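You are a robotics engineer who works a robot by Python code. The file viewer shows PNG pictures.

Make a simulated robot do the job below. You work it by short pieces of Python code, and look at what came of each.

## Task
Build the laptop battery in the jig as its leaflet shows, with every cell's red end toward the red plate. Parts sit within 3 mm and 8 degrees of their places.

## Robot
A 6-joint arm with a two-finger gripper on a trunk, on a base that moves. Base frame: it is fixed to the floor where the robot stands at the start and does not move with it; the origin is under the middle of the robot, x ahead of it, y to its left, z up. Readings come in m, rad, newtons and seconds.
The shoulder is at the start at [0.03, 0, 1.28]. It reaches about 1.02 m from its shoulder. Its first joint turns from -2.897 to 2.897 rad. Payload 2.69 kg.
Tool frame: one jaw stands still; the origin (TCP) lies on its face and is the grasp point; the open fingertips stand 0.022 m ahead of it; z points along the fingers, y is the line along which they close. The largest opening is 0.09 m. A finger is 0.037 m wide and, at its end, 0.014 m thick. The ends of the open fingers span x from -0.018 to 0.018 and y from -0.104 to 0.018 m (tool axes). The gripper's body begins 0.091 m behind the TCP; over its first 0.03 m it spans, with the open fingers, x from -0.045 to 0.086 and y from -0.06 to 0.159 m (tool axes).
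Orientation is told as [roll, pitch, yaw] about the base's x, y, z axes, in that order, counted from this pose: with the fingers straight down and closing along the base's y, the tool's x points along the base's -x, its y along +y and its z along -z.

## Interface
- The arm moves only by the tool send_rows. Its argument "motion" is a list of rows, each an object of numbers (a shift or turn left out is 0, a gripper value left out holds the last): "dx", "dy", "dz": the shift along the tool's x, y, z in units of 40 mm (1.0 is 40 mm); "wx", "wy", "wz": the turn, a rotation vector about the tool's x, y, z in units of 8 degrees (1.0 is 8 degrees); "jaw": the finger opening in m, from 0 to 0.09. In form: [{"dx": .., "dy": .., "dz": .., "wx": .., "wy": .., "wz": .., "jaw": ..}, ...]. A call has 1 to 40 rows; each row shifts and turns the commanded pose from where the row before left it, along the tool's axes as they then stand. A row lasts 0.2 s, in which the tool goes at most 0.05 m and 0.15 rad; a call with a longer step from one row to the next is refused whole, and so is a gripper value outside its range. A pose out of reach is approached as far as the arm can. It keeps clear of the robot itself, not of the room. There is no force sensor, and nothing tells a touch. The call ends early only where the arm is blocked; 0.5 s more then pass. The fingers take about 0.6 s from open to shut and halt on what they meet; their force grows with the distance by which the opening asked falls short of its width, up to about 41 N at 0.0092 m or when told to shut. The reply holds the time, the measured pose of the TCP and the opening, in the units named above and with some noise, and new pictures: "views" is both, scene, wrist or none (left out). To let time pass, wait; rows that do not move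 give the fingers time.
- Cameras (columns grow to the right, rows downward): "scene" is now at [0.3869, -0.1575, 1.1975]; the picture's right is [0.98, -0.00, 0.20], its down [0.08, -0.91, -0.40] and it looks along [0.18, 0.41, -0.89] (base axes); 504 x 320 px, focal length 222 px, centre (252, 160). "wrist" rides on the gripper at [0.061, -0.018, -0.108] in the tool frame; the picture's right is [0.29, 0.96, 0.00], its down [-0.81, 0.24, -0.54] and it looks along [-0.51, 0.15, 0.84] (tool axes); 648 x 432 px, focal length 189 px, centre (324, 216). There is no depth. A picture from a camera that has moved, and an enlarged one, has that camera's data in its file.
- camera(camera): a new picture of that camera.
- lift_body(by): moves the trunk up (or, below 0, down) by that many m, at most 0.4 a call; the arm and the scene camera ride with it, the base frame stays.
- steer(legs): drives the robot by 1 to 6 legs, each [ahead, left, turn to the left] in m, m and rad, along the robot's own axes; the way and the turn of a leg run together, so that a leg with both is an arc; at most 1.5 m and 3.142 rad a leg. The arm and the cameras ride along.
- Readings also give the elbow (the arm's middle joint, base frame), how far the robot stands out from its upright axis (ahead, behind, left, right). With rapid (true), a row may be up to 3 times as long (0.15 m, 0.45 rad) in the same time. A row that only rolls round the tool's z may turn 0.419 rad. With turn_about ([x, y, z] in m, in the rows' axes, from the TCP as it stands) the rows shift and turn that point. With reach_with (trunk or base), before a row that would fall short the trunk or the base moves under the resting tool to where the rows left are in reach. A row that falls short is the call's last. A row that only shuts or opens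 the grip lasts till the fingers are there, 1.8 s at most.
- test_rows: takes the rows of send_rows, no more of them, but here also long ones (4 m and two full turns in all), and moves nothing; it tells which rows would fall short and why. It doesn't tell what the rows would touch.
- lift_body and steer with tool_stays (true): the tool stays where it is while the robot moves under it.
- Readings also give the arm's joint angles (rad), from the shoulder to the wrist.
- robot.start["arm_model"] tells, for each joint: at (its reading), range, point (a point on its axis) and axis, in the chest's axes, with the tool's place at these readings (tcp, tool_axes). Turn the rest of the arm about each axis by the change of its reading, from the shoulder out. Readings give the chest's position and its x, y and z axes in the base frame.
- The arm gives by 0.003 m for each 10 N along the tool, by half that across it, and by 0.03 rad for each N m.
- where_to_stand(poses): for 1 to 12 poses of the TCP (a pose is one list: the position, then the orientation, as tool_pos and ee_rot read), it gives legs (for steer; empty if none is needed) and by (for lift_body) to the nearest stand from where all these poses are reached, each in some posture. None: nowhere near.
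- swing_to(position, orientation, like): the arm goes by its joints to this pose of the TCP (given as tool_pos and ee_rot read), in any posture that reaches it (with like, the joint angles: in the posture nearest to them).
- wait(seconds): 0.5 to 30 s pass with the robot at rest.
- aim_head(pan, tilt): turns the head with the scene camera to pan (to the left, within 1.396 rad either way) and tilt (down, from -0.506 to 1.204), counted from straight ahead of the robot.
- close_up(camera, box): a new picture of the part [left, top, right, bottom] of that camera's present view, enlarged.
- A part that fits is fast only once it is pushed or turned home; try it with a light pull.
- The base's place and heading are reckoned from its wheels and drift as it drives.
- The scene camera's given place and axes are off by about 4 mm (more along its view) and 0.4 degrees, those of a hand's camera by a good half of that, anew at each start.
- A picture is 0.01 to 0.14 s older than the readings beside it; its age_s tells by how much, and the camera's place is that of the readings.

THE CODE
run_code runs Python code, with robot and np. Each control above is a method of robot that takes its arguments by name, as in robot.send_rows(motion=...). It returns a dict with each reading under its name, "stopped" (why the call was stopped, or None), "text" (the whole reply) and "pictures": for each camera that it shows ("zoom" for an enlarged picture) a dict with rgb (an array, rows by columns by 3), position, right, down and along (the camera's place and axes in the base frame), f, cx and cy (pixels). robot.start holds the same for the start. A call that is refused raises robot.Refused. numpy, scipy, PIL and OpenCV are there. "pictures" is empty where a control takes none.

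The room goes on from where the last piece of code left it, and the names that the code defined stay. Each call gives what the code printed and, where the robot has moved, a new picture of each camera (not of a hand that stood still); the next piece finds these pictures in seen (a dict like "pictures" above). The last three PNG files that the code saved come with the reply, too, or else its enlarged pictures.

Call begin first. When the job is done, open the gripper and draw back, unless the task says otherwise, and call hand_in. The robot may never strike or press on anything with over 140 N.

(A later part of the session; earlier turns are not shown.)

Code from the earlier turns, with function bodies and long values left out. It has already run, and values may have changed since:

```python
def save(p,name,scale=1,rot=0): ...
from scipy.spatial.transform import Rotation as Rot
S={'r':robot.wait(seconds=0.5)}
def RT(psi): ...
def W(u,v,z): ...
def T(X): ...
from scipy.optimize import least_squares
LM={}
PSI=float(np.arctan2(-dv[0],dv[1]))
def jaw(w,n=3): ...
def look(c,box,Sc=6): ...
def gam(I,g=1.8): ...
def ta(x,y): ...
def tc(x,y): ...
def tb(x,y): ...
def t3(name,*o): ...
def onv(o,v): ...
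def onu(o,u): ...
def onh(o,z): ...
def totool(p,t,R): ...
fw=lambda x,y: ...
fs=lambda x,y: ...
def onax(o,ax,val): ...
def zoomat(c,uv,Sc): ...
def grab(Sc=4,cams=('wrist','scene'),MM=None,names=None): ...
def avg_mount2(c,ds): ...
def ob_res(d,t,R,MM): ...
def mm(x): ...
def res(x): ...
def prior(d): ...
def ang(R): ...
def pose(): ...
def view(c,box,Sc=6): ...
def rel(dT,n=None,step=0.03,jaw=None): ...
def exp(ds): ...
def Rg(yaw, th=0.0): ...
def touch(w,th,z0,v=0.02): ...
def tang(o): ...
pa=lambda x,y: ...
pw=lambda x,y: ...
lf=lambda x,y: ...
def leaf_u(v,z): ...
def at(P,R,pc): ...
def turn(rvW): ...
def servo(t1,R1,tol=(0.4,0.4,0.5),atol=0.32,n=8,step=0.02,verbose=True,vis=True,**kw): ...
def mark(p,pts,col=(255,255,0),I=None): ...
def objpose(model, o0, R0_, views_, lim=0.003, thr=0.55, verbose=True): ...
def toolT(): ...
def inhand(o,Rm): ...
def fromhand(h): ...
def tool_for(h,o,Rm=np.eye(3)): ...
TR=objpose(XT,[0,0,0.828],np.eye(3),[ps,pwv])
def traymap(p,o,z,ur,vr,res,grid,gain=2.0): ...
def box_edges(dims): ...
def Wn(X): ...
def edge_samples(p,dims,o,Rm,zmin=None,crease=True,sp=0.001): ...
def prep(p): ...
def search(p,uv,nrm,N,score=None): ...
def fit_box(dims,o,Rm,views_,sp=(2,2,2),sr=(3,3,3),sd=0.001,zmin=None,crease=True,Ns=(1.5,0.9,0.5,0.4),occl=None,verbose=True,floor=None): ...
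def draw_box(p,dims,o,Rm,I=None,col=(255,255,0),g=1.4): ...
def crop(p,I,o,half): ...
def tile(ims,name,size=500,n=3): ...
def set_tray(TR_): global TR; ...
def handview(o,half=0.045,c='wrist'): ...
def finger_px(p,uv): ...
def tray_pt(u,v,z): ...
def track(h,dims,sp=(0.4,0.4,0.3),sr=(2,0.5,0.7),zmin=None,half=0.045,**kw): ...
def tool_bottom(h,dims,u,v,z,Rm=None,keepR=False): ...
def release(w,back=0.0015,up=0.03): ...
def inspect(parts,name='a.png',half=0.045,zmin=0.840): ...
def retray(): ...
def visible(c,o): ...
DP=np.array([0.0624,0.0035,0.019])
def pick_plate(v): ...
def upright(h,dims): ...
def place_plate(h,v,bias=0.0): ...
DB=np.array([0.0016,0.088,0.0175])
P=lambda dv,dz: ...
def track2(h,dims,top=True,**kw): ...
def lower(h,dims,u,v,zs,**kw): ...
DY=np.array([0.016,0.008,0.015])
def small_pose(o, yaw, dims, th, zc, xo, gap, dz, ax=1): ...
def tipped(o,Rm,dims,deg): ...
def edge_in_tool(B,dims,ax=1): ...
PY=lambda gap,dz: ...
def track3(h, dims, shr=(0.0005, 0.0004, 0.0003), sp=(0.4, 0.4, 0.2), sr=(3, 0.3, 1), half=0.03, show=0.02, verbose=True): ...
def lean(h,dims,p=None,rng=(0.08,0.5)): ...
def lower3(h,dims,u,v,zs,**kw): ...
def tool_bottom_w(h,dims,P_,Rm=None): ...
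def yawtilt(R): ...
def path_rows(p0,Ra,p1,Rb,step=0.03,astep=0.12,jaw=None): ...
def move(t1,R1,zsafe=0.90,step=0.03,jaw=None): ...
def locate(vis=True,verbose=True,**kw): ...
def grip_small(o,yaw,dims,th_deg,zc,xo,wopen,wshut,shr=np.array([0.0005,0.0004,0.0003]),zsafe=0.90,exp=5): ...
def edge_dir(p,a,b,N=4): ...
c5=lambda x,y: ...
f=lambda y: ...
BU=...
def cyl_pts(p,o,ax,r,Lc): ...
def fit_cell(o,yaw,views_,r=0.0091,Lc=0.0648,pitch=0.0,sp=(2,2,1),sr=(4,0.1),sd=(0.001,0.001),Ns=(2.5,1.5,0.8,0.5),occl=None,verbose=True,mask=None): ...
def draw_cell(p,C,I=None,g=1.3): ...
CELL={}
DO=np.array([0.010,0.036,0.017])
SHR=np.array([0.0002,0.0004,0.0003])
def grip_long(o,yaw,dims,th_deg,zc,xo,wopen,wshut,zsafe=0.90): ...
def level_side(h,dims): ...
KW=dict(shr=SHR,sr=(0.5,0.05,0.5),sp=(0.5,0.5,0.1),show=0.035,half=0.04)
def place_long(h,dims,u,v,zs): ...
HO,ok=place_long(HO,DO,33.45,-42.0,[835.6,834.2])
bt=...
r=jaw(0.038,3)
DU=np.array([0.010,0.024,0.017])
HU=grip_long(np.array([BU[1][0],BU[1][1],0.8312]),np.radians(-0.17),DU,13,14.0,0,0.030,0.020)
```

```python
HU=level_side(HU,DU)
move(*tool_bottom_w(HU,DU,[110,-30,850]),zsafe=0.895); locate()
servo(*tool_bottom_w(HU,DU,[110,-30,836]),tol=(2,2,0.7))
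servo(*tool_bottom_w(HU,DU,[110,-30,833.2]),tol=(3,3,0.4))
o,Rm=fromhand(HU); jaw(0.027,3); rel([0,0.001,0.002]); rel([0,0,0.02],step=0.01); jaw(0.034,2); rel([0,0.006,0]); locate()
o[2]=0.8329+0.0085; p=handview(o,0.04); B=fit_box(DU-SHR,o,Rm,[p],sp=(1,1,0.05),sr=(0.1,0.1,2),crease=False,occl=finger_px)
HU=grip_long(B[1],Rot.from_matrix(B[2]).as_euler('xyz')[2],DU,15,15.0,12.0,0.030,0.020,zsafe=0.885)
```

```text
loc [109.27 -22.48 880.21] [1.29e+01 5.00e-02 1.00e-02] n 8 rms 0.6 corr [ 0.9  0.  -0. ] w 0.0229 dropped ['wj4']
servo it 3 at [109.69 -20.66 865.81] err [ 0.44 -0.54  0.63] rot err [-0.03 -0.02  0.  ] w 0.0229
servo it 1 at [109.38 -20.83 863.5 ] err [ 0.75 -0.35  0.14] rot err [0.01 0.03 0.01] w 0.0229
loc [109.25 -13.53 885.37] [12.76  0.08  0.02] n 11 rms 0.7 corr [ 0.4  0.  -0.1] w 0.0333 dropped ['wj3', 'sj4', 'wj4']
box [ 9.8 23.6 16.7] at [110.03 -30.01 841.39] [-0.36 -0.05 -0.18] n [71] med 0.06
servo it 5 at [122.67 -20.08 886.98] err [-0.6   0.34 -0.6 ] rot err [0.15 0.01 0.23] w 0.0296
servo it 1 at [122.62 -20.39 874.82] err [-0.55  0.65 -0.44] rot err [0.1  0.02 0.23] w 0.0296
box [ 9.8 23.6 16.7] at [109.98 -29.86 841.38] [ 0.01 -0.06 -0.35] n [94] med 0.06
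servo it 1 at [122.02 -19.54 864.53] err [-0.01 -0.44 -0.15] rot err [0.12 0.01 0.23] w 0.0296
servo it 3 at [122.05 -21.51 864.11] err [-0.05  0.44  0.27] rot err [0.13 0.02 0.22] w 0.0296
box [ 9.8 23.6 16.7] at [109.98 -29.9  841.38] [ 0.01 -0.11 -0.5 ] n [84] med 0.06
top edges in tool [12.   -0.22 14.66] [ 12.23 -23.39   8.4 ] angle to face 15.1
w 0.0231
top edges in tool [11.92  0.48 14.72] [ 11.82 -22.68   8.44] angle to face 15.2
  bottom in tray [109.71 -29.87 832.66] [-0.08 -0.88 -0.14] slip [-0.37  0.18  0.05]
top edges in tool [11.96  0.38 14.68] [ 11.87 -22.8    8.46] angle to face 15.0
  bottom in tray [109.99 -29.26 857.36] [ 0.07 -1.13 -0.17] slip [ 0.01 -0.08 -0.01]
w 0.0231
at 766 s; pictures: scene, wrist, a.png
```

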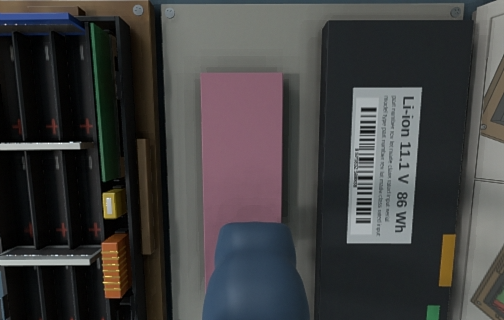

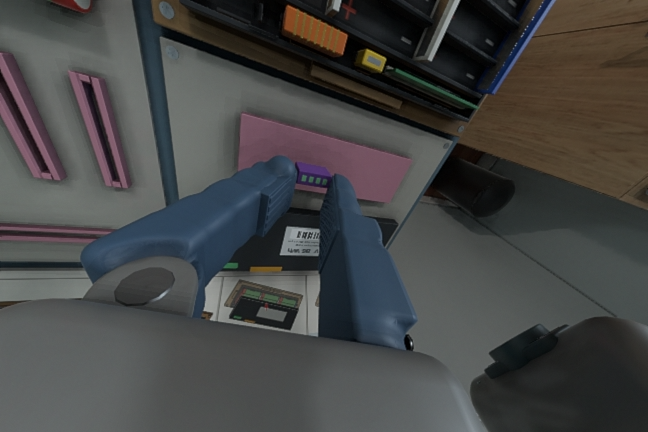

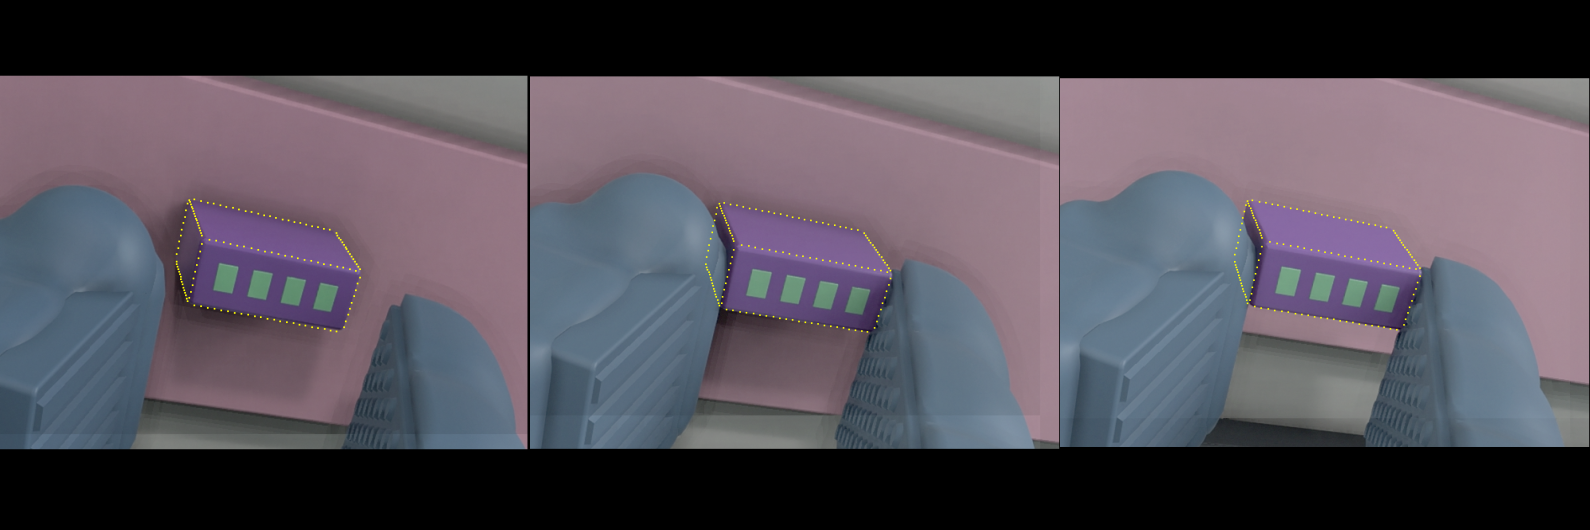

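```python
HU=level_side(HU,DU); u_,v_=33.45,-86.0
move(*tool_bottom(HU,DU,u_,v_,858),zsafe=0.893); locate(); HU,_=track3(HU,DU,**KW)
servo(*tool_bottom(HU,DU,u_+0.3,v_,846),tol=(0.6,0.6,0.8),atol=0.3)
servo(*tool_bottom(HU,DU,u_+0.1,v_,838.2,keepR=True),tol=(0.35,0.35,0.8),n=14); track3(HU,DU,**KW)
p=view('wrist',[240,120,384,216],6); save(gam(p['rgb'],1.5),'a.png')
```

```text
loc [ 46.07 -80.11 889.94] [15.11 -0.16  0.02] n 16 rms 0.5 corr [ 0.2 -0.   0. ] w 0.0231 dropped ['wj4', 'sj1']
top edges in tool [11.8   0.46 14.74] [ 11.72 -22.72   8.51] angle to face 15.0
  bottom in tray [ 33.49 -87.68 858.78] [ 0.07 -0.13 -0.19] slip [-0.16  0.07  0.06]
servo it 1 at [ 46.36 -78.24 877.43] err [ 0.01 -0.11 -0.31] rot err [ 0.07  0.18 -0.15] w 0.0231
servo it 2 at [ 46.32 -78.12 869.38] err [-0.21 -0.31 -0.02] rot err [0.   0.01 0.  ] w 0.0231
top edges in tool [11.8   0.5  14.81] [ 11.68 -22.67   8.53] angle to face 15.2
  bottom in tray [ 33.8  -85.67 838.19] [-0.04 -0.16 -0.11] slip [-0.03  0.03  0.04]
at 771 s; pictures: scene, wrist, a.png
```

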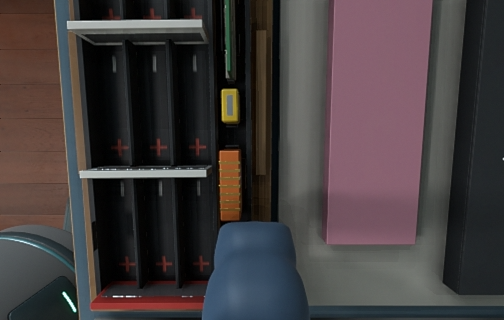

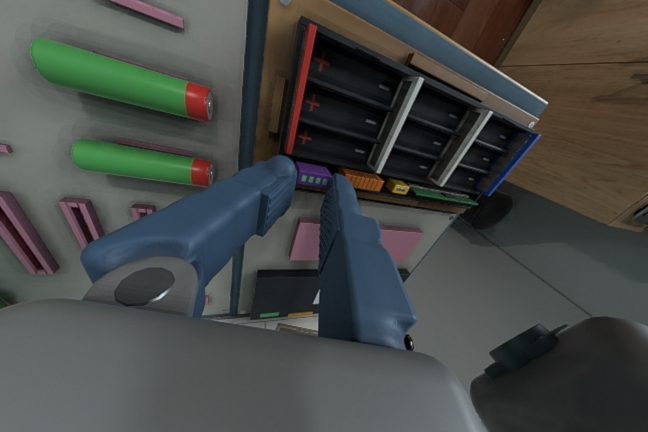

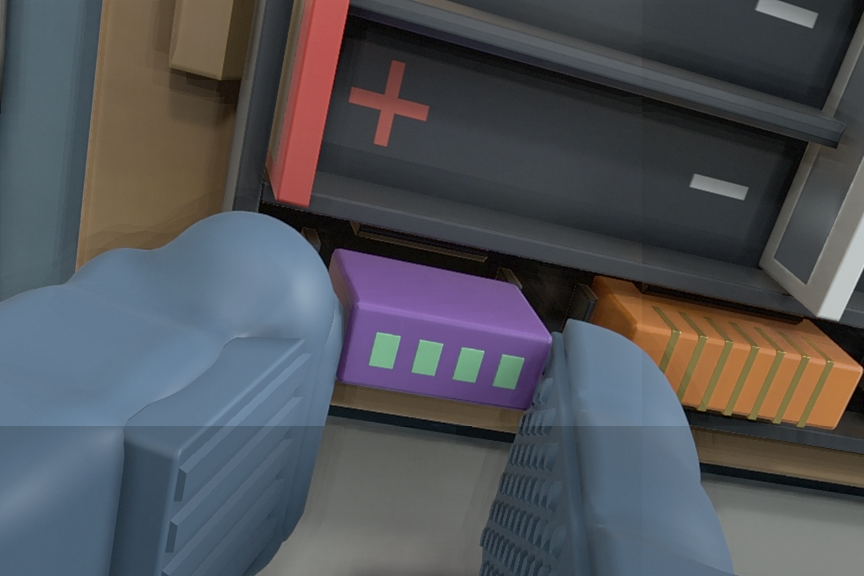

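```python
HU,ok=lower3(HU,DU,u_,v_,[835.6,834.0],**KW); print(ok)
p=view('wrist',[240,120,384,216],6); save(gam(p['rgb'],1.5),'a.png')
```

```text
top edges in tool [11.77  0.5  14.81] [ 11.66 -22.66   8.53] angle to face 15.2
  bottom in tray [ 33.5  -86.06 834.92] [-0.01 -0.15 -0.11] slip [-0.05  0.03  0.03]
top edges in tool [11.76  0.52 14.81] [ 11.66 -22.64   8.53] angle to face 15.2
  bottom in tray [ 33.54 -86.06 834.91] [-0.06 -0.14 -0.18] slip [-0.05  0.05  0.04]
True
at 773 s; pictures: scene, wrist, a.png
```

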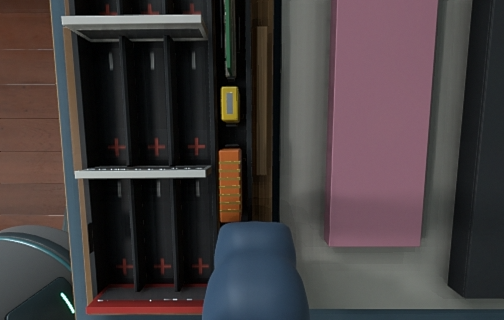

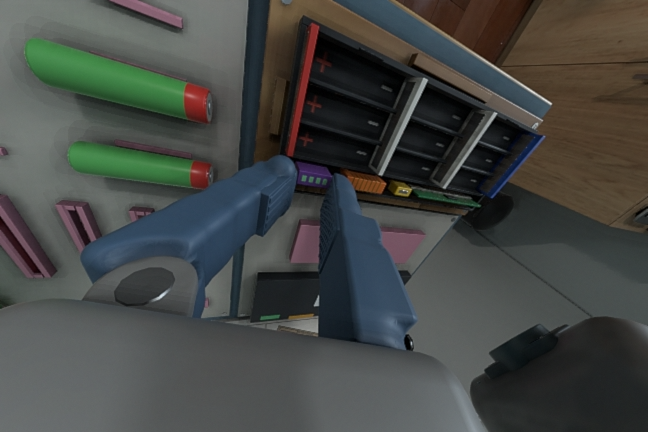

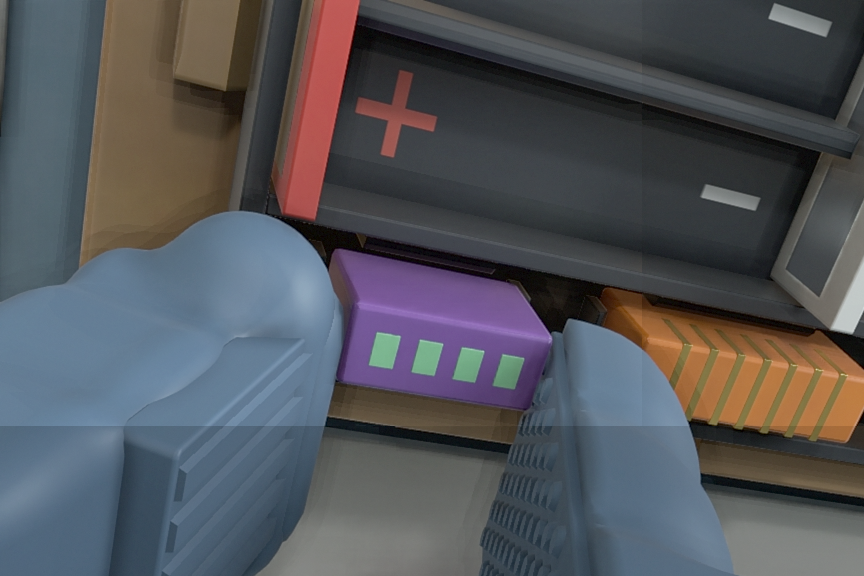

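```python
rel([0,0,-0.0007]); locate(); _,bt=track3(HU,DU,**KW)
if abs(bt[0]-u_)<0.6 and abs(bt[1]-v_)<0.6:
    r=jaw(0.026,3); print(r['width']); rel([0,0,0.004],n=2); rel([0,0,0.03],step=0.01)
    move(W(0.05,-0.15,0.90),Rg(0,0),zsafe=0.90,jaw=0.03)
    retray(); inspect([(DU-SHR,33.45,-86.0),(DO-SHR,33.45,-42.0)],half=0.035);
```

```text
loc [ 45.85 -78.87 864.79] [ 1.513e+01 -1.400e-01  1.000e-02] n 12 rms 0.6 corr [ 0.3 -0.2  0. ] w 0.0231 dropped ['wj4', 'wm3']
top edges in tool [11.75  0.53 14.81] [ 11.65 -22.64   8.54] angle to face 15.1
  bottom in tray [ 33.33 -86.36 833.61] [-0.01 -0.13 -0.16] slip [-0.06  0.06  0.04]
0.0253
obj [ 2.9000e-01 -4.0000e-01  8.2792e+02] [0.01 0.01 0.36] n 6 rms 0.5
loc [  51.3  -151.63  899.24] [-0.11  0.    0.12] n 17 rms 0.6 corr [ 0.2  0.2 -0.4] w 0.0297 dropped ['wj4']
part centre in tray [ 33.73 -86.14] want (33.45, -86.0) top z 846.80 want 846.60 [-0.66  0.29 -0.45]
part centre in tray [ 33.16 -41.9 ] want (33.45, -42.0) top z 846.52 want 846.60 [-0.29 -0.05 -0.11]
at 778 s; pictures: scene, wrist, a.png
```

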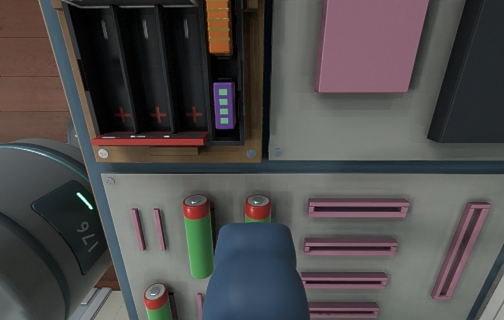

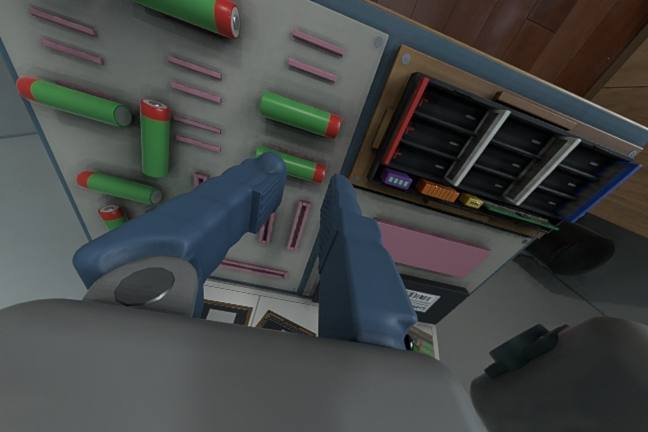

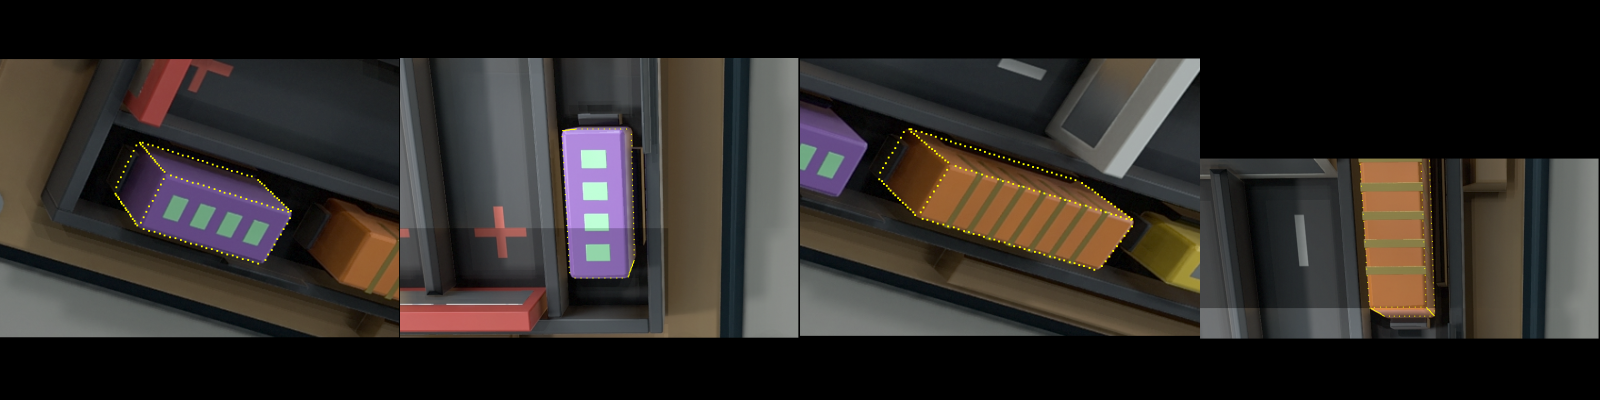

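```python
AM=robot.start['arm_model']; q_at=np.array(AM['at']); rng_=np.array(AM['range'])
def FK(q):
    t=np.array(AM['tcp']); R=np.array(AM['tool_axes']).T
    for i in range(6,-1,-1):
        ax=np.array(AM['axis'][i])
        if np.linalg.norm(ax)<0.5: continue
        Rr=Rot.from_rotvec(ax/np.linalg.norm(ax)*(q[i]-q_at[i])).as_matrix(); pt=np.array(AM['point'][i]); t=pt+Rr@(t-pt); R=Rr@R
    Cx=np.array(S['r']['chest axes']).T
    return np.array(S['r']['chest position'])+Cx@t,Cx@R
print(FK(np.array(S['r']['joint angles']))[0],S['r']['tool_pos'])
def IK(t,R):
    j1=-np.arctan2(t[1],t[0]); q0=np.array([j1,0.3,0,2.0,0,0.8,-j1-(yawtilt(R)[0]+PSI)]); idx=[0,1,3,4,5,6]
    def f(x):
        q=q0.copy(); q[idx]=x; a,b=FK(q); return np.r_[(a-t)*3,Rot.from_matrix(b.T@R).as_rotvec()]
    s=least_squares(f,q0[idx]); return np.round(s.x,2)
def cell_tool(c,yaw,th,z0,xo=0,gap=0):
    R=Rg(yaw,th); return W(*c)-R@np.array([xo,-9.25-gap,z0])/1000,R
for thd in (17,22):
    for v in (70,0,-70):
        print(thd,v,[IK(*cell_tool(np.array([u,v,847])/1000,-np.pi/2,np.radians(thd),16))[3:].tolist() for u in (13.2,-9,-31.2)])
for k,C in CELL.items():
    a=np.arctan2(C[1][1],C[1][0]); out=[]
    for yw in (a,a+np.pi if a<0.7 else a-np.pi):
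        if yw<-2.4: yw+=2*np.pi
        out.append((round(np.degrees(yw)),IK(*cell_tool(C[0],yw,np.radians(20),16)).tolist()))
    print(k,'red-x',out[0],'red+x',out[1])
```

```text
[0.49479263 0.0689807  0.8999548 ] [0.4976, 0.0674, 0.9]
17 70 [[-0.35, 0.74, 2.72], [-0.36, 0.73, 2.77], [-0.37, 0.73, 2.82]]
17 0 [[-0.36, 0.65, 2.66], [-0.37, 0.65, 2.71], [-0.39, 0.64, 2.76]]
17 -70 [[-0.35, 0.58, 2.56], [-0.37, 0.57, 2.62], [-0.39, 0.57, 2.67]]
22 70 [[-0.49, 0.69, 2.87], [-0.51, 0.69, 2.92], [-0.52, 0.69, 2.97]]
22 0 [[-0.52, 0.6, 2.83], [-0.54, 0.6, 2.89], [-0.56, 0.6, 2.94]]
22 -70 [[-0.54, 0.52, 2.76], [-0.56, 0.52, 2.82], [-0.58, 0.52, 2.88]]
A red-x (90, [-0.04, 0.41, 1.93, 0.13, 1.14, -1.3]) red+x (-90, [-0.2, 0.13, 2.36, -0.45, 0.38, 2.46])
B red-x (90, [-0.02, 0.49, 1.79, 0.12, 1.19, -1.32]) red+x (-90, [-0.14, 0.21, 2.25, -0.38, 0.4, 2.35])
C red-x (90, [0.12, 0.28, 2.13, 0.07, 1.07, -1.43]) red+x (-90, [0.01, -0.03, 2.55, -0.33, 0.3, 2.16])
D red-x (-90, [0.33, -0.05, 2.57, 0.05, 0.27, 1.49]) red+x (90, [0.32, 0.27, 2.15, -0.01, 1.07, -1.59])
E red-x (-90, [0.32, 0.13, 2.35, 0.03, 0.31, 1.52]) red+x (90, [0.32, 0.44, 1.88, -0.0, 1.17, -1.59])
F red-x (172, [0.04, 0.37, 2.0, -0.39, 0.96, -2.47]) red+x (-8, [0.37, 0.29, 2.12, 0.51, 0.77, -0.3])
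G red-x (-91, [0.28, 0.28, 2.14, -0.02, 0.37, 1.61]) red+x (89, [0.29, 0.59, 1.62, 0.01, 1.28, -1.56])
H red-x (6, [0.37, 0.56, 1.68, 0.41, 1.01, -0.42]) red+x (186, [0.09, 0.54, 1.7, -0.42, 0.98, -2.79])
I red-x (190, [0.18, 0.54, 1.71, -0.44, 0.92, -2.92]) red+x (10, [0.45, 0.6, 1.6, 0.38, 1.09, -0.52])
at 778 s; pictures: none, as the robot has not moved
```

```python
THC=np.radians(20); Z0=16.3; RC=0.00925; LC=0.0636
def cell_views(o,half=0.045):
    return [handview(o,half,c) for c in ('wrist','scene') if visible(c,o)]
def cell_hand(C):
    t,R=toolT(); return R.T@(C[0]-t),R.T@C[1]
def cell_track(hc,verbose=True,sp=(1,1,1),mask=None):
    t,R=toolT(); o=t+R@hc[0]; ax=R@hc[1]; vs=[handview(o,0.05,'wrist'),handview(o,0.05,'scene')]
    C=fit_cell(o,np.arctan2(ax[1],ax[0]),vs,r=RC,Lc=LC,pitch=np.arcsin(ax[2]),sp=sp,sr=(1,1),Ns=(1.5,0.8,0.5),occl=finger_px,verbose=False,mask=mask)
    h=cell_hand(C); S['trk']=[crop(p,draw_cell(p,C),o,0.05) for p in vs]
    x=TR[1].T@(C[0]-TR[0])*1000; x[2]=C[0][2]*1000; a=TR[1].T@C[1]
    if verbose: print('  cell in hand',np.round(h[0]*1000,2),'in tray',np.round(x,2),'yaw %.2f pitch %.2f'%(np.degrees(np.arctan2(a[1],a[0])),np.degrees(np.arcsin(a[2]))),'w',S['r']['width'])
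    return h,x
def pick_cell(C,red_plus_x=False,xo=0,z0=None,wopen=0.0215,wshut=0.013,hold=0):
    z0=z0 or Z0; o=C[0].copy(); o[2]=0.83185; a=np.arctan2(C[1][1],C[1][0]); yaw=a+(np.pi if red_plus_x else 0)
    yaw=(yaw+2.4)%(2*np.pi)-2.4
    def P(gap,dz):
        y=np.array([-np.sin(yaw),np.cos(yaw),0]); return cell_tool(o+y*gap/1000+[0,0,dz/1000],yaw,THC,z0,xo)
    ytol=lambda a,b,z:(abs(np.cos(yaw))*a+abs(np.sin(yaw))*b,abs(np.cos(yaw))*b+abs(np.sin(yaw))*a,z)
    move(*P(2.0,24),jaw=wopen); servo(*P(2.0,24),tol=(1,1,1.2),atol=0.35,verbose=False)
    C2=fit_cell(o,a,cell_views(o),r=RC,Lc=LC,sp=(1.5,1.5,0.1),sr=(2,0.1),occl=finger_px); o[:2]=C2[0][:2]; a2=np.arctan2(C2[1][1],C2[1][0]); yaw+=(a2-a+np.pi)%(2*np.pi)-np.pi
    servo(*P(2.0,12),tol=(0.7,0.7,1),verbose=False); servo(*P(1.8,0),tol=(0.8,0.8,0.6),verbose=False); servo(*P(0.8,0),tol=ytol(1.0,0.5,0.4))
    r=jaw(wshut,3); locate(verbose=False)
    h=(np.array([xo,-8.9,z0])/1000,np.array([1. if red_plus_x else -1,0,0])); h,_=cell_track(h)
    rel([0,0,0.005],n=2); locate(verbose=False); h,x=cell_track(h)
    if hold: S['r']=robot.wait(seconds=hold); locate(verbose=False); h,x=cell_track(h)
    tile(S['trk'],'a.png',600)
    if x[2]<835 or S['r']['width']<0.0145: raise RuntimeError('cell not held')
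    return h
HC=pick_cell(CELL['B'],hold=8)
```

```text
cell [  53.71 -184.46  831.85] yaw 89.92 pitch -0.04 r 9.25 L 63.60 [59, 58] med 0.07
servo it 0 at [  49.55 -184.01  850.38] err [ 0.24 -0.45 -0.05] rot err [-0.2   0.17  0.09] w 0.0218
  cell in hand [ 0.02 -8.66 16.22] in tray [  50.61 -184.29  831.92] yaw 89.64 pitch -0.30 w 0.0151
  cell in hand [-0.02 -8.64 16.13] in tray [  50.5  -184.37  836.49] yaw 89.58 pitch -0.08 w 0.0151
  cell in hand [-1.000e-02 -8.640e+00  1.614e+01] in tray [  50.53 -184.39  836.47] yaw 89.60 pitch -0.03 w 0.0151
at 803 s; pictures: scene, wrist, a.png
```

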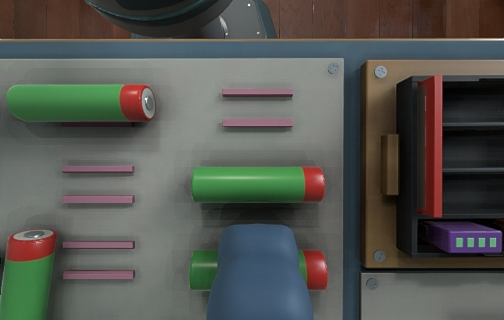

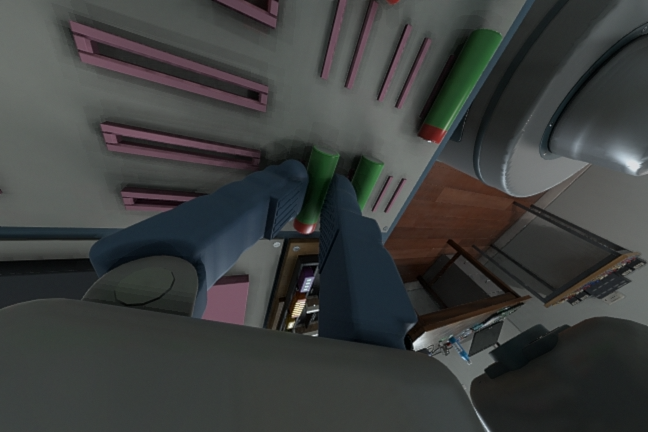

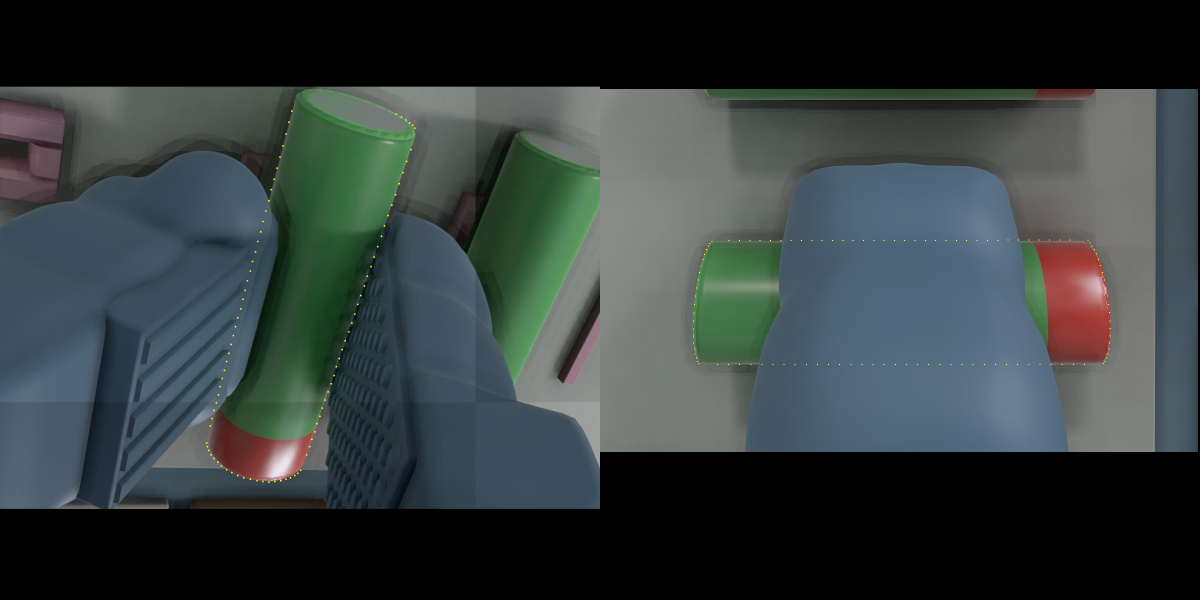

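```python
print(DB,DY,DO,DU,DP)
def tray_yaw(): return Rot.from_matrix(TR[1]).as_euler('xyz')[2]
def cell_goal(h,u,v,z,keepR=False):
    if keepR: R=pose()[1]
    else:
        R=Rg(-np.pi/2+tray_yaw(),THC)
        ax=RT(PSI).T@R@h[1]; e=(np.arctan2(ax[1],ax[0])-(-np.pi/2+tray_yaw())+np.pi)%(2*np.pi)-np.pi
        assert abs(e)<0.1, e
        R=Rg(-np.pi/2+tray_yaw()-e,THC)
    return W(*tray_pt(u,v,z))-R@h[0],R
h=HC
rel([0,0,0.03],step=0.01)
t,R=pose(); tm=W(0.02,-0.08,0.92)
move(tm,Rg(0,THC),zsafe=0.91)
move(*cell_goal(h,13.2,70.4,875),zsafe=0.91)
locate()
h,x=cell_track(h); tile(S['trk'],'a.png',700)
print(S['r']['joints'] if 'joints' in S['r'] else S['r'].keys())
```

```text
[0.0016 0.088  0.0175] [0.016 0.008 0.015] [0.01  0.036 0.017] [0.01  0.024 0.017] [0.0624 0.0035 0.019 ]
loc [ 16.96  70.34 892.72] [ 20.09   0.17 -89.52] n 16 rms 0.8 corr [ 0.4  0.7 -0.3] w 0.0151 dropped []
  cell in hand [-0.11 -8.64 16.35] in tray [ 14.62  70.57 874.39] yaw -89.88 pitch -0.42 w 0.0151
dict_keys(['stopped', 'text', 'time', 'tool_pos', 'ee_rot', 'width', 'joint angles', 'elbow', 'trunk travel left (down, up)', 'robot x, y, heading', 'stands out', 'chest position', 'chest axes', 'head pan, tilt', 'pictures'])
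at 811 s; pictures: scene, wrist, a.png
```

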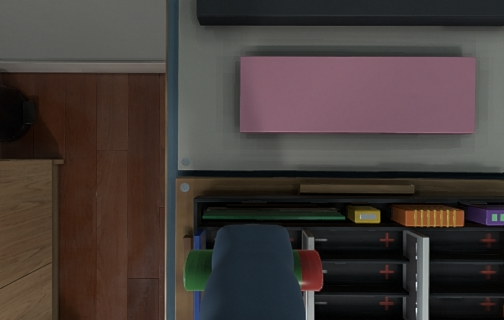

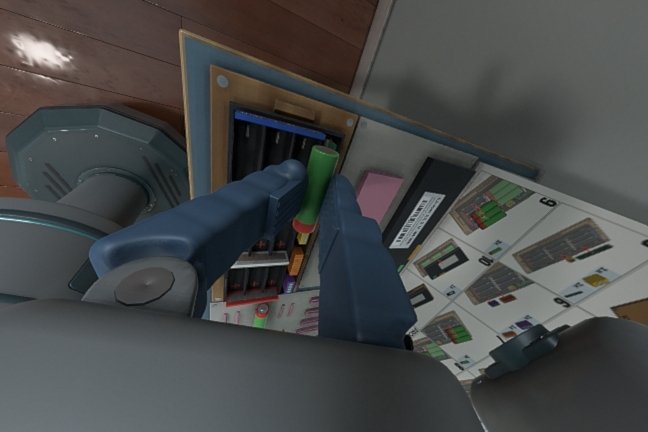

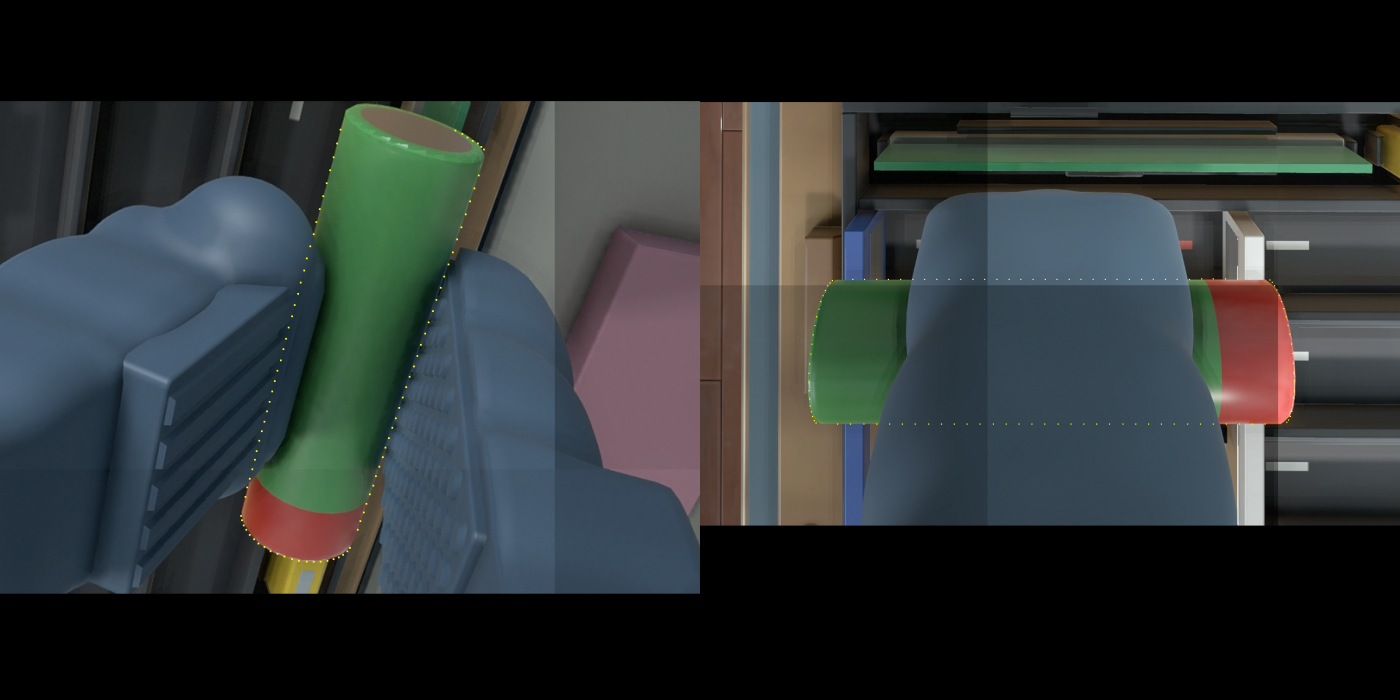

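```python
for k in ['x8']: LM.pop(k,None)
servo(*cell_goal(h,13.2,70.42,861),tol=(0.5,0.35,0.8))
h,x=cell_track(h)
servo(*cell_goal(h,13.2,70.42,861),tol=(0.5,0.35,0.8))
h,x=cell_track(h)
tile(S['trk'],'a.png',800)
```

```text
servo it 2 at [ 15.87  70.35 880.04] err [-0.3  -0.12 -0.72] rot err [ 0.06 -0.21  0.07] w 0.0151
  cell in hand [-0.04 -8.6  16.32] in tray [ 13.54  70.66 861.76] yaw -89.83 pitch -0.35 w 0.0151
servo it 0 at [ 15.87  70.35 880.04] err [-0.32 -0.19 -0.77] rot err [ 0.06 -0.22  0.1 ] w 0.0151
  cell in hand [-0.04 -8.61 16.32] in tray [ 13.54  70.66 861.76] yaw -89.83 pitch -0.34 w 0.0151
at 813 s; pictures: scene, wrist, a.png
```

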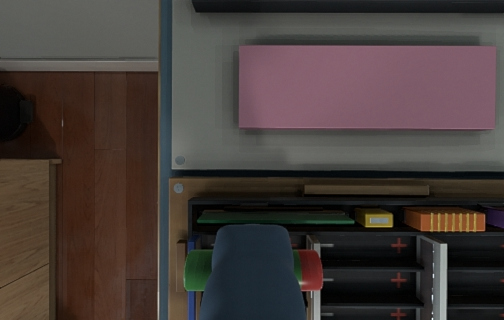

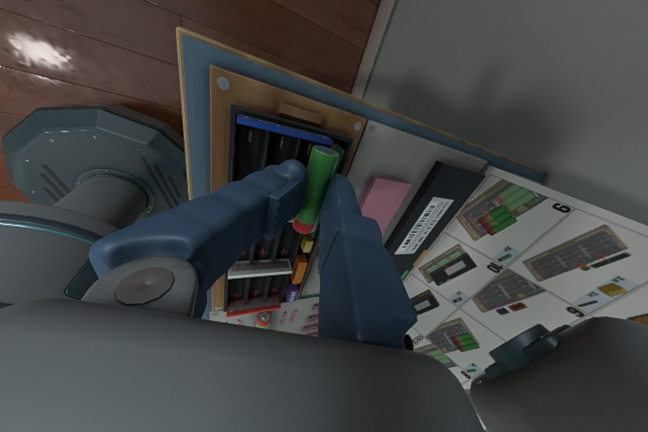

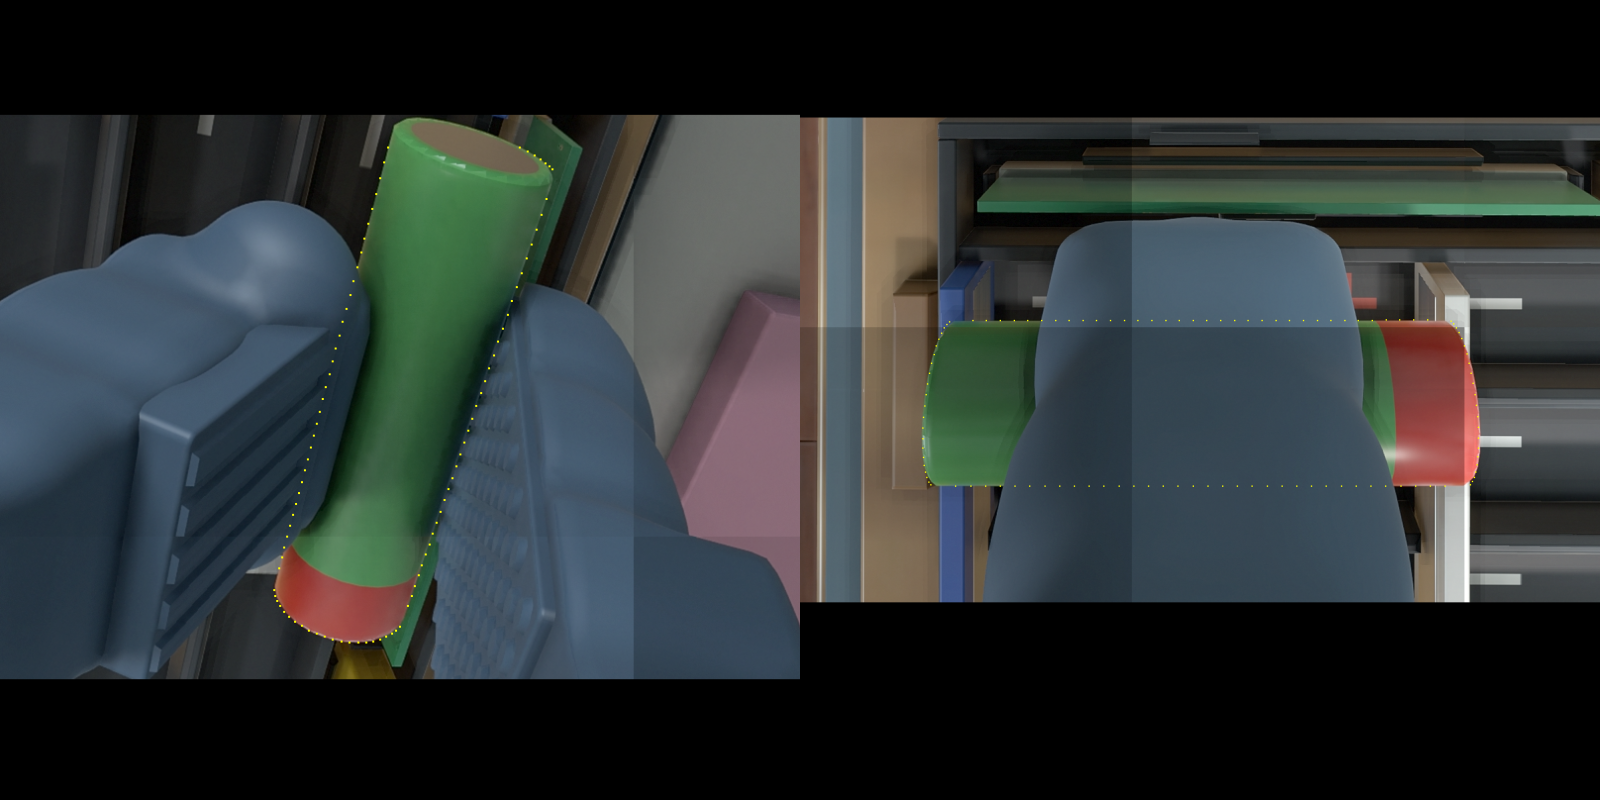

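```python
def cell_lower(h,u,v,zs):
    for z in zs:
        t1,_=cell_goal(h,u,v,z,keepR=True); d=T(t1)-toolT()[0]; d[:2]=np.clip(d[:2]*0.7,-0.0005,0.0005)
        rel(d,n=1); locate(verbose=False)
        h2,x=cell_track(h)
        if x[2]-z>1.3 or np.linalg.norm(h2[0]-h[0])>0.0008 or np.linalg.norm(h2[1]-h[1])>0.02: print('check: held up or slipped'); return h2,False
    return h,True
h,ok=cell_lower(h,13.2,70.42,[856.5,852.5,849.5])
tile(S['trk'],'a.png',800)
```

```text
cell in hand [-0.04 -8.6  16.3 ] in tray [ 13.78  68.91 857.64] yaw -89.83 pitch -0.36 w 0.0151
  cell in hand [-0.04 -8.61 16.33] in tray [ 13.12  69.75 852.08] yaw -89.83 pitch -0.40 w 0.0151
  cell in hand [-0.02 -8.62 16.33] in tray [ 12.73  69.85 850.43] yaw -89.86 pitch -0.39 w 0.0151
at 817 s; pictures: scene, wrist, a.png
```

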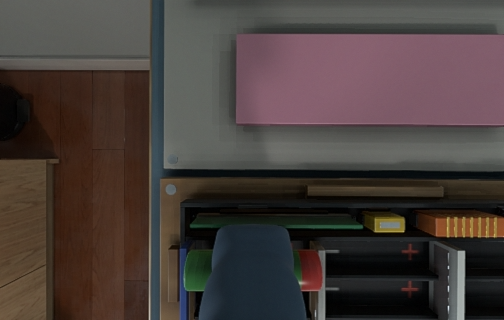

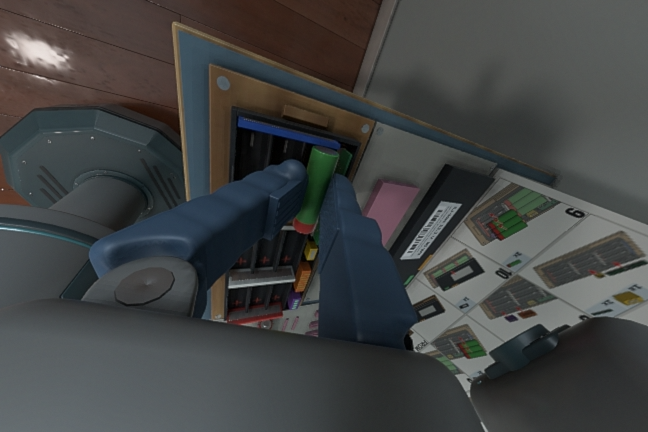

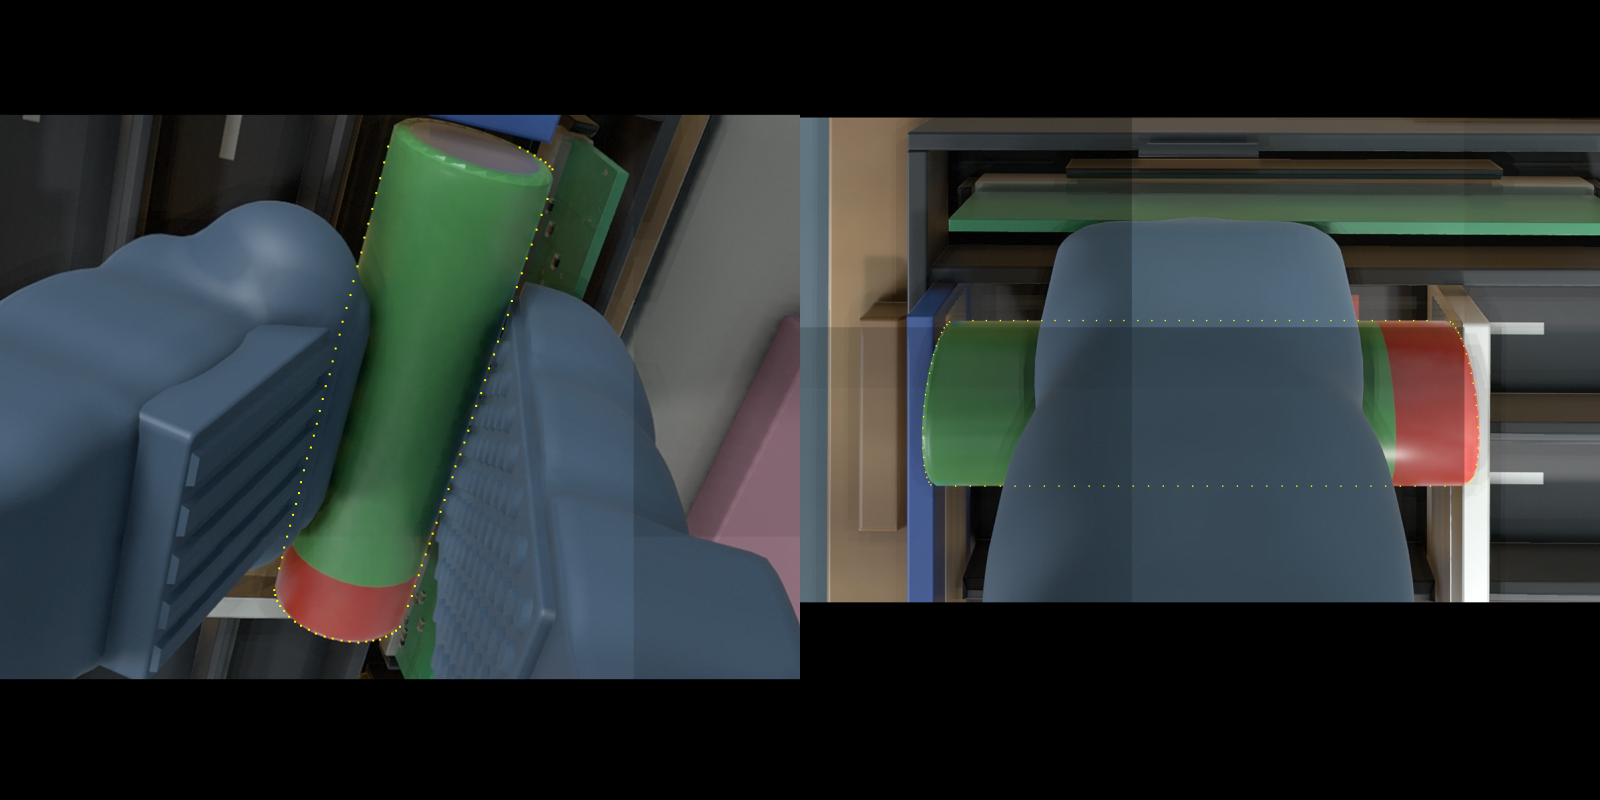

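```python
h,ok=cell_lower(h,13.2,70.42,[848.7])
jaw(0.020,3)
def cell_check(u,v,verbose=True,**kw):
    o=tray_pt(u,v+0.42,839.15); vs=cell_views(o)
    C=fit_cell(o,-np.pi/2+tray_yaw(),vs,r=RC,Lc=LC,sp=(1.5,1.5,1.5),sr=(2,2),Ns=(1.5,0.8,0.5),occl=finger_px,verbose=False,mask=lambda X:X[:,2]>0.8395,**kw)
    x=TR[1].T@(C[0]-TR[0])*1000; x[2]=C[0][2]*1000; a=TR[1].T@C[1]
    print('seat',u,v,'cell',np.round(x,2),'yaw %.2f pitch %.2f'%(np.degrees(np.arctan2(a[1],a[0])),np.degrees(np.arcsin(a[2]))))
    return [crop(p,draw_cell(p,C),o,0.05) for p in vs]
rel([0,0,0.03],step=0.01); rel([-0.035,0,0.0]); locate()
tile(cell_check(13.2,70),'a.png',800)
```

```text
cell in hand [ 1.000e-02 -8.610e+00  1.634e+01] in tray [ 13.59  69.99 847.99] yaw -89.85 pitch -0.36 w 0.0151
loc [-19.99  69.29 897.48] [ 19.98   0.1  -89.8 ] n 23 rms 0.7 corr [-0.8 -0.2 -0.2] w 0.0199 dropped []
seat 13.2 70 cell [ 12.73  70.22 838.64] yaw -90.03 pitch -0.30
at 822 s; pictures: scene, wrist, a.png
```

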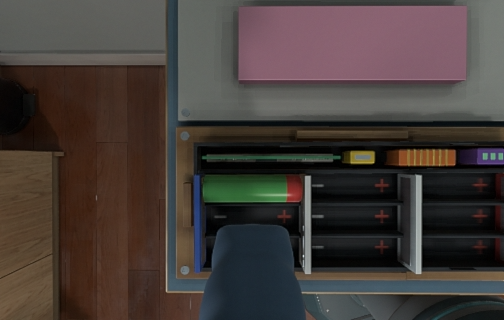

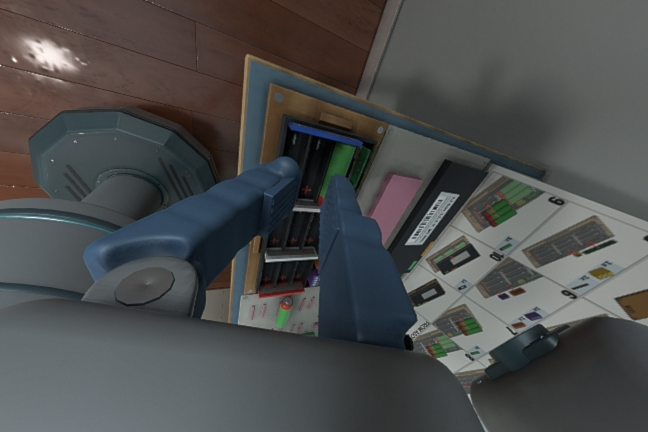

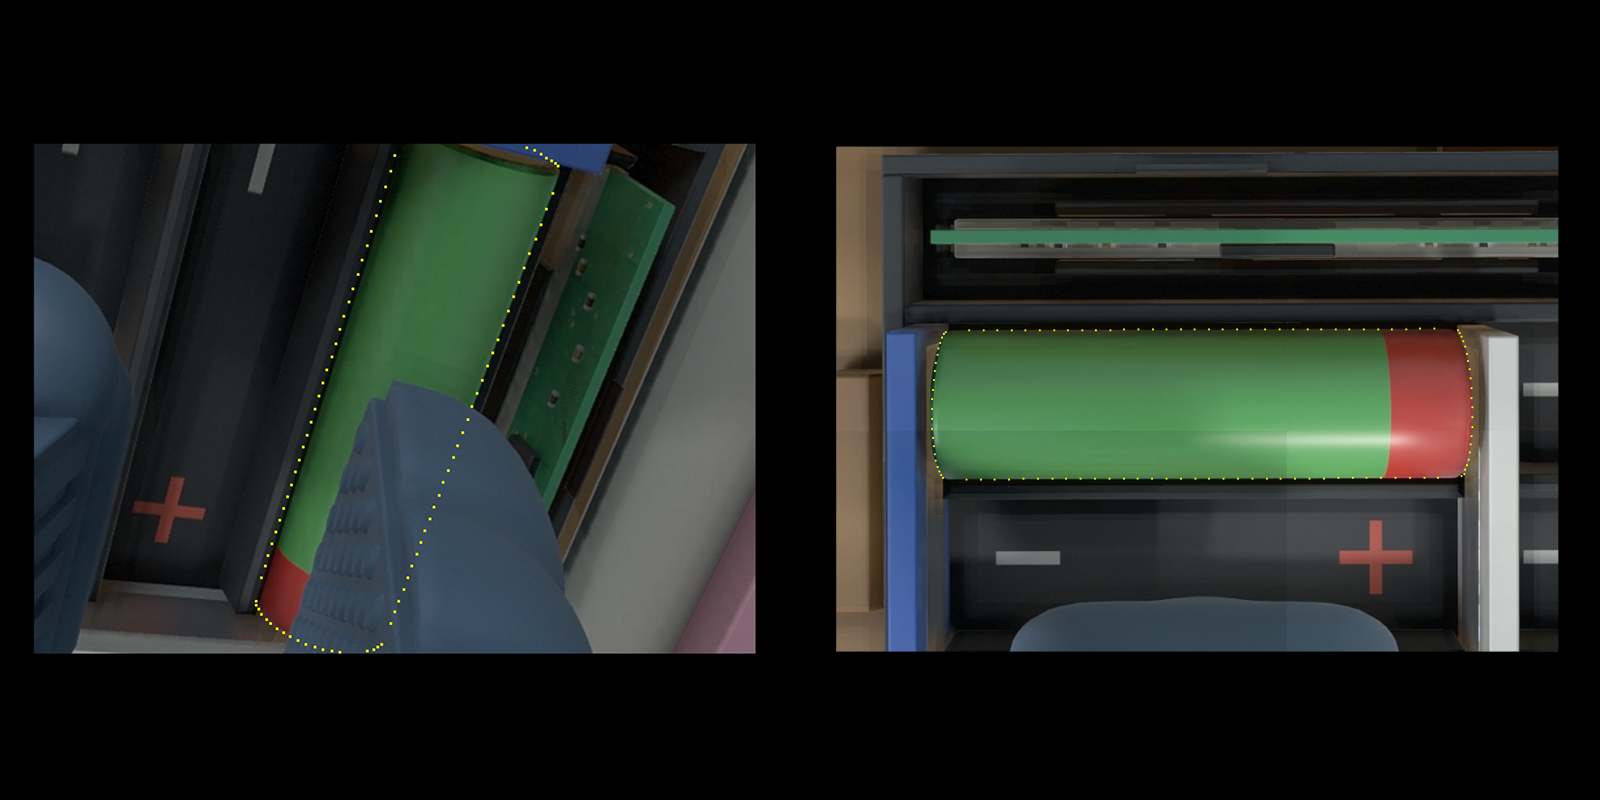

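```python
CELL0=dict(CELL); CELL.pop('B')
retray()
h=pick_cell(CELL['A'])
```

```text
obj [ 2.1000e-01 -4.1000e-01  8.2797e+02] [-0.06  0.02  0.37] n 14 rms 0.4
cell [   9.95 -183.6   831.9 ] yaw 89.87 pitch 0.01 r 9.25 L 63.60 [53, 59] med 0.05
servo it 2 at [   6.34 -183.44  850.25] err [-0.3  -0.15  0.08] rot err [-0.1  -0.26  0.02] w 0.0216
code17:18: RuntimeWarning: divide by zero encountered in scalar divide
  f=lambda a,b,c:0.5*(a-c)/(a-2*b+c)
  cell in hand [ 0.65 -8.75 16.1 ] in tray [   7.97 -184.41  832.29] yaw 89.59 pitch -0.17 w 0.0155
  cell in hand [ 0.64 -8.72 16.06] in tray [   8.32 -184.63  837.71] yaw 89.49 pitch -0.05 w 0.0155
at 840 s; pictures: scene, wrist, a.png
```

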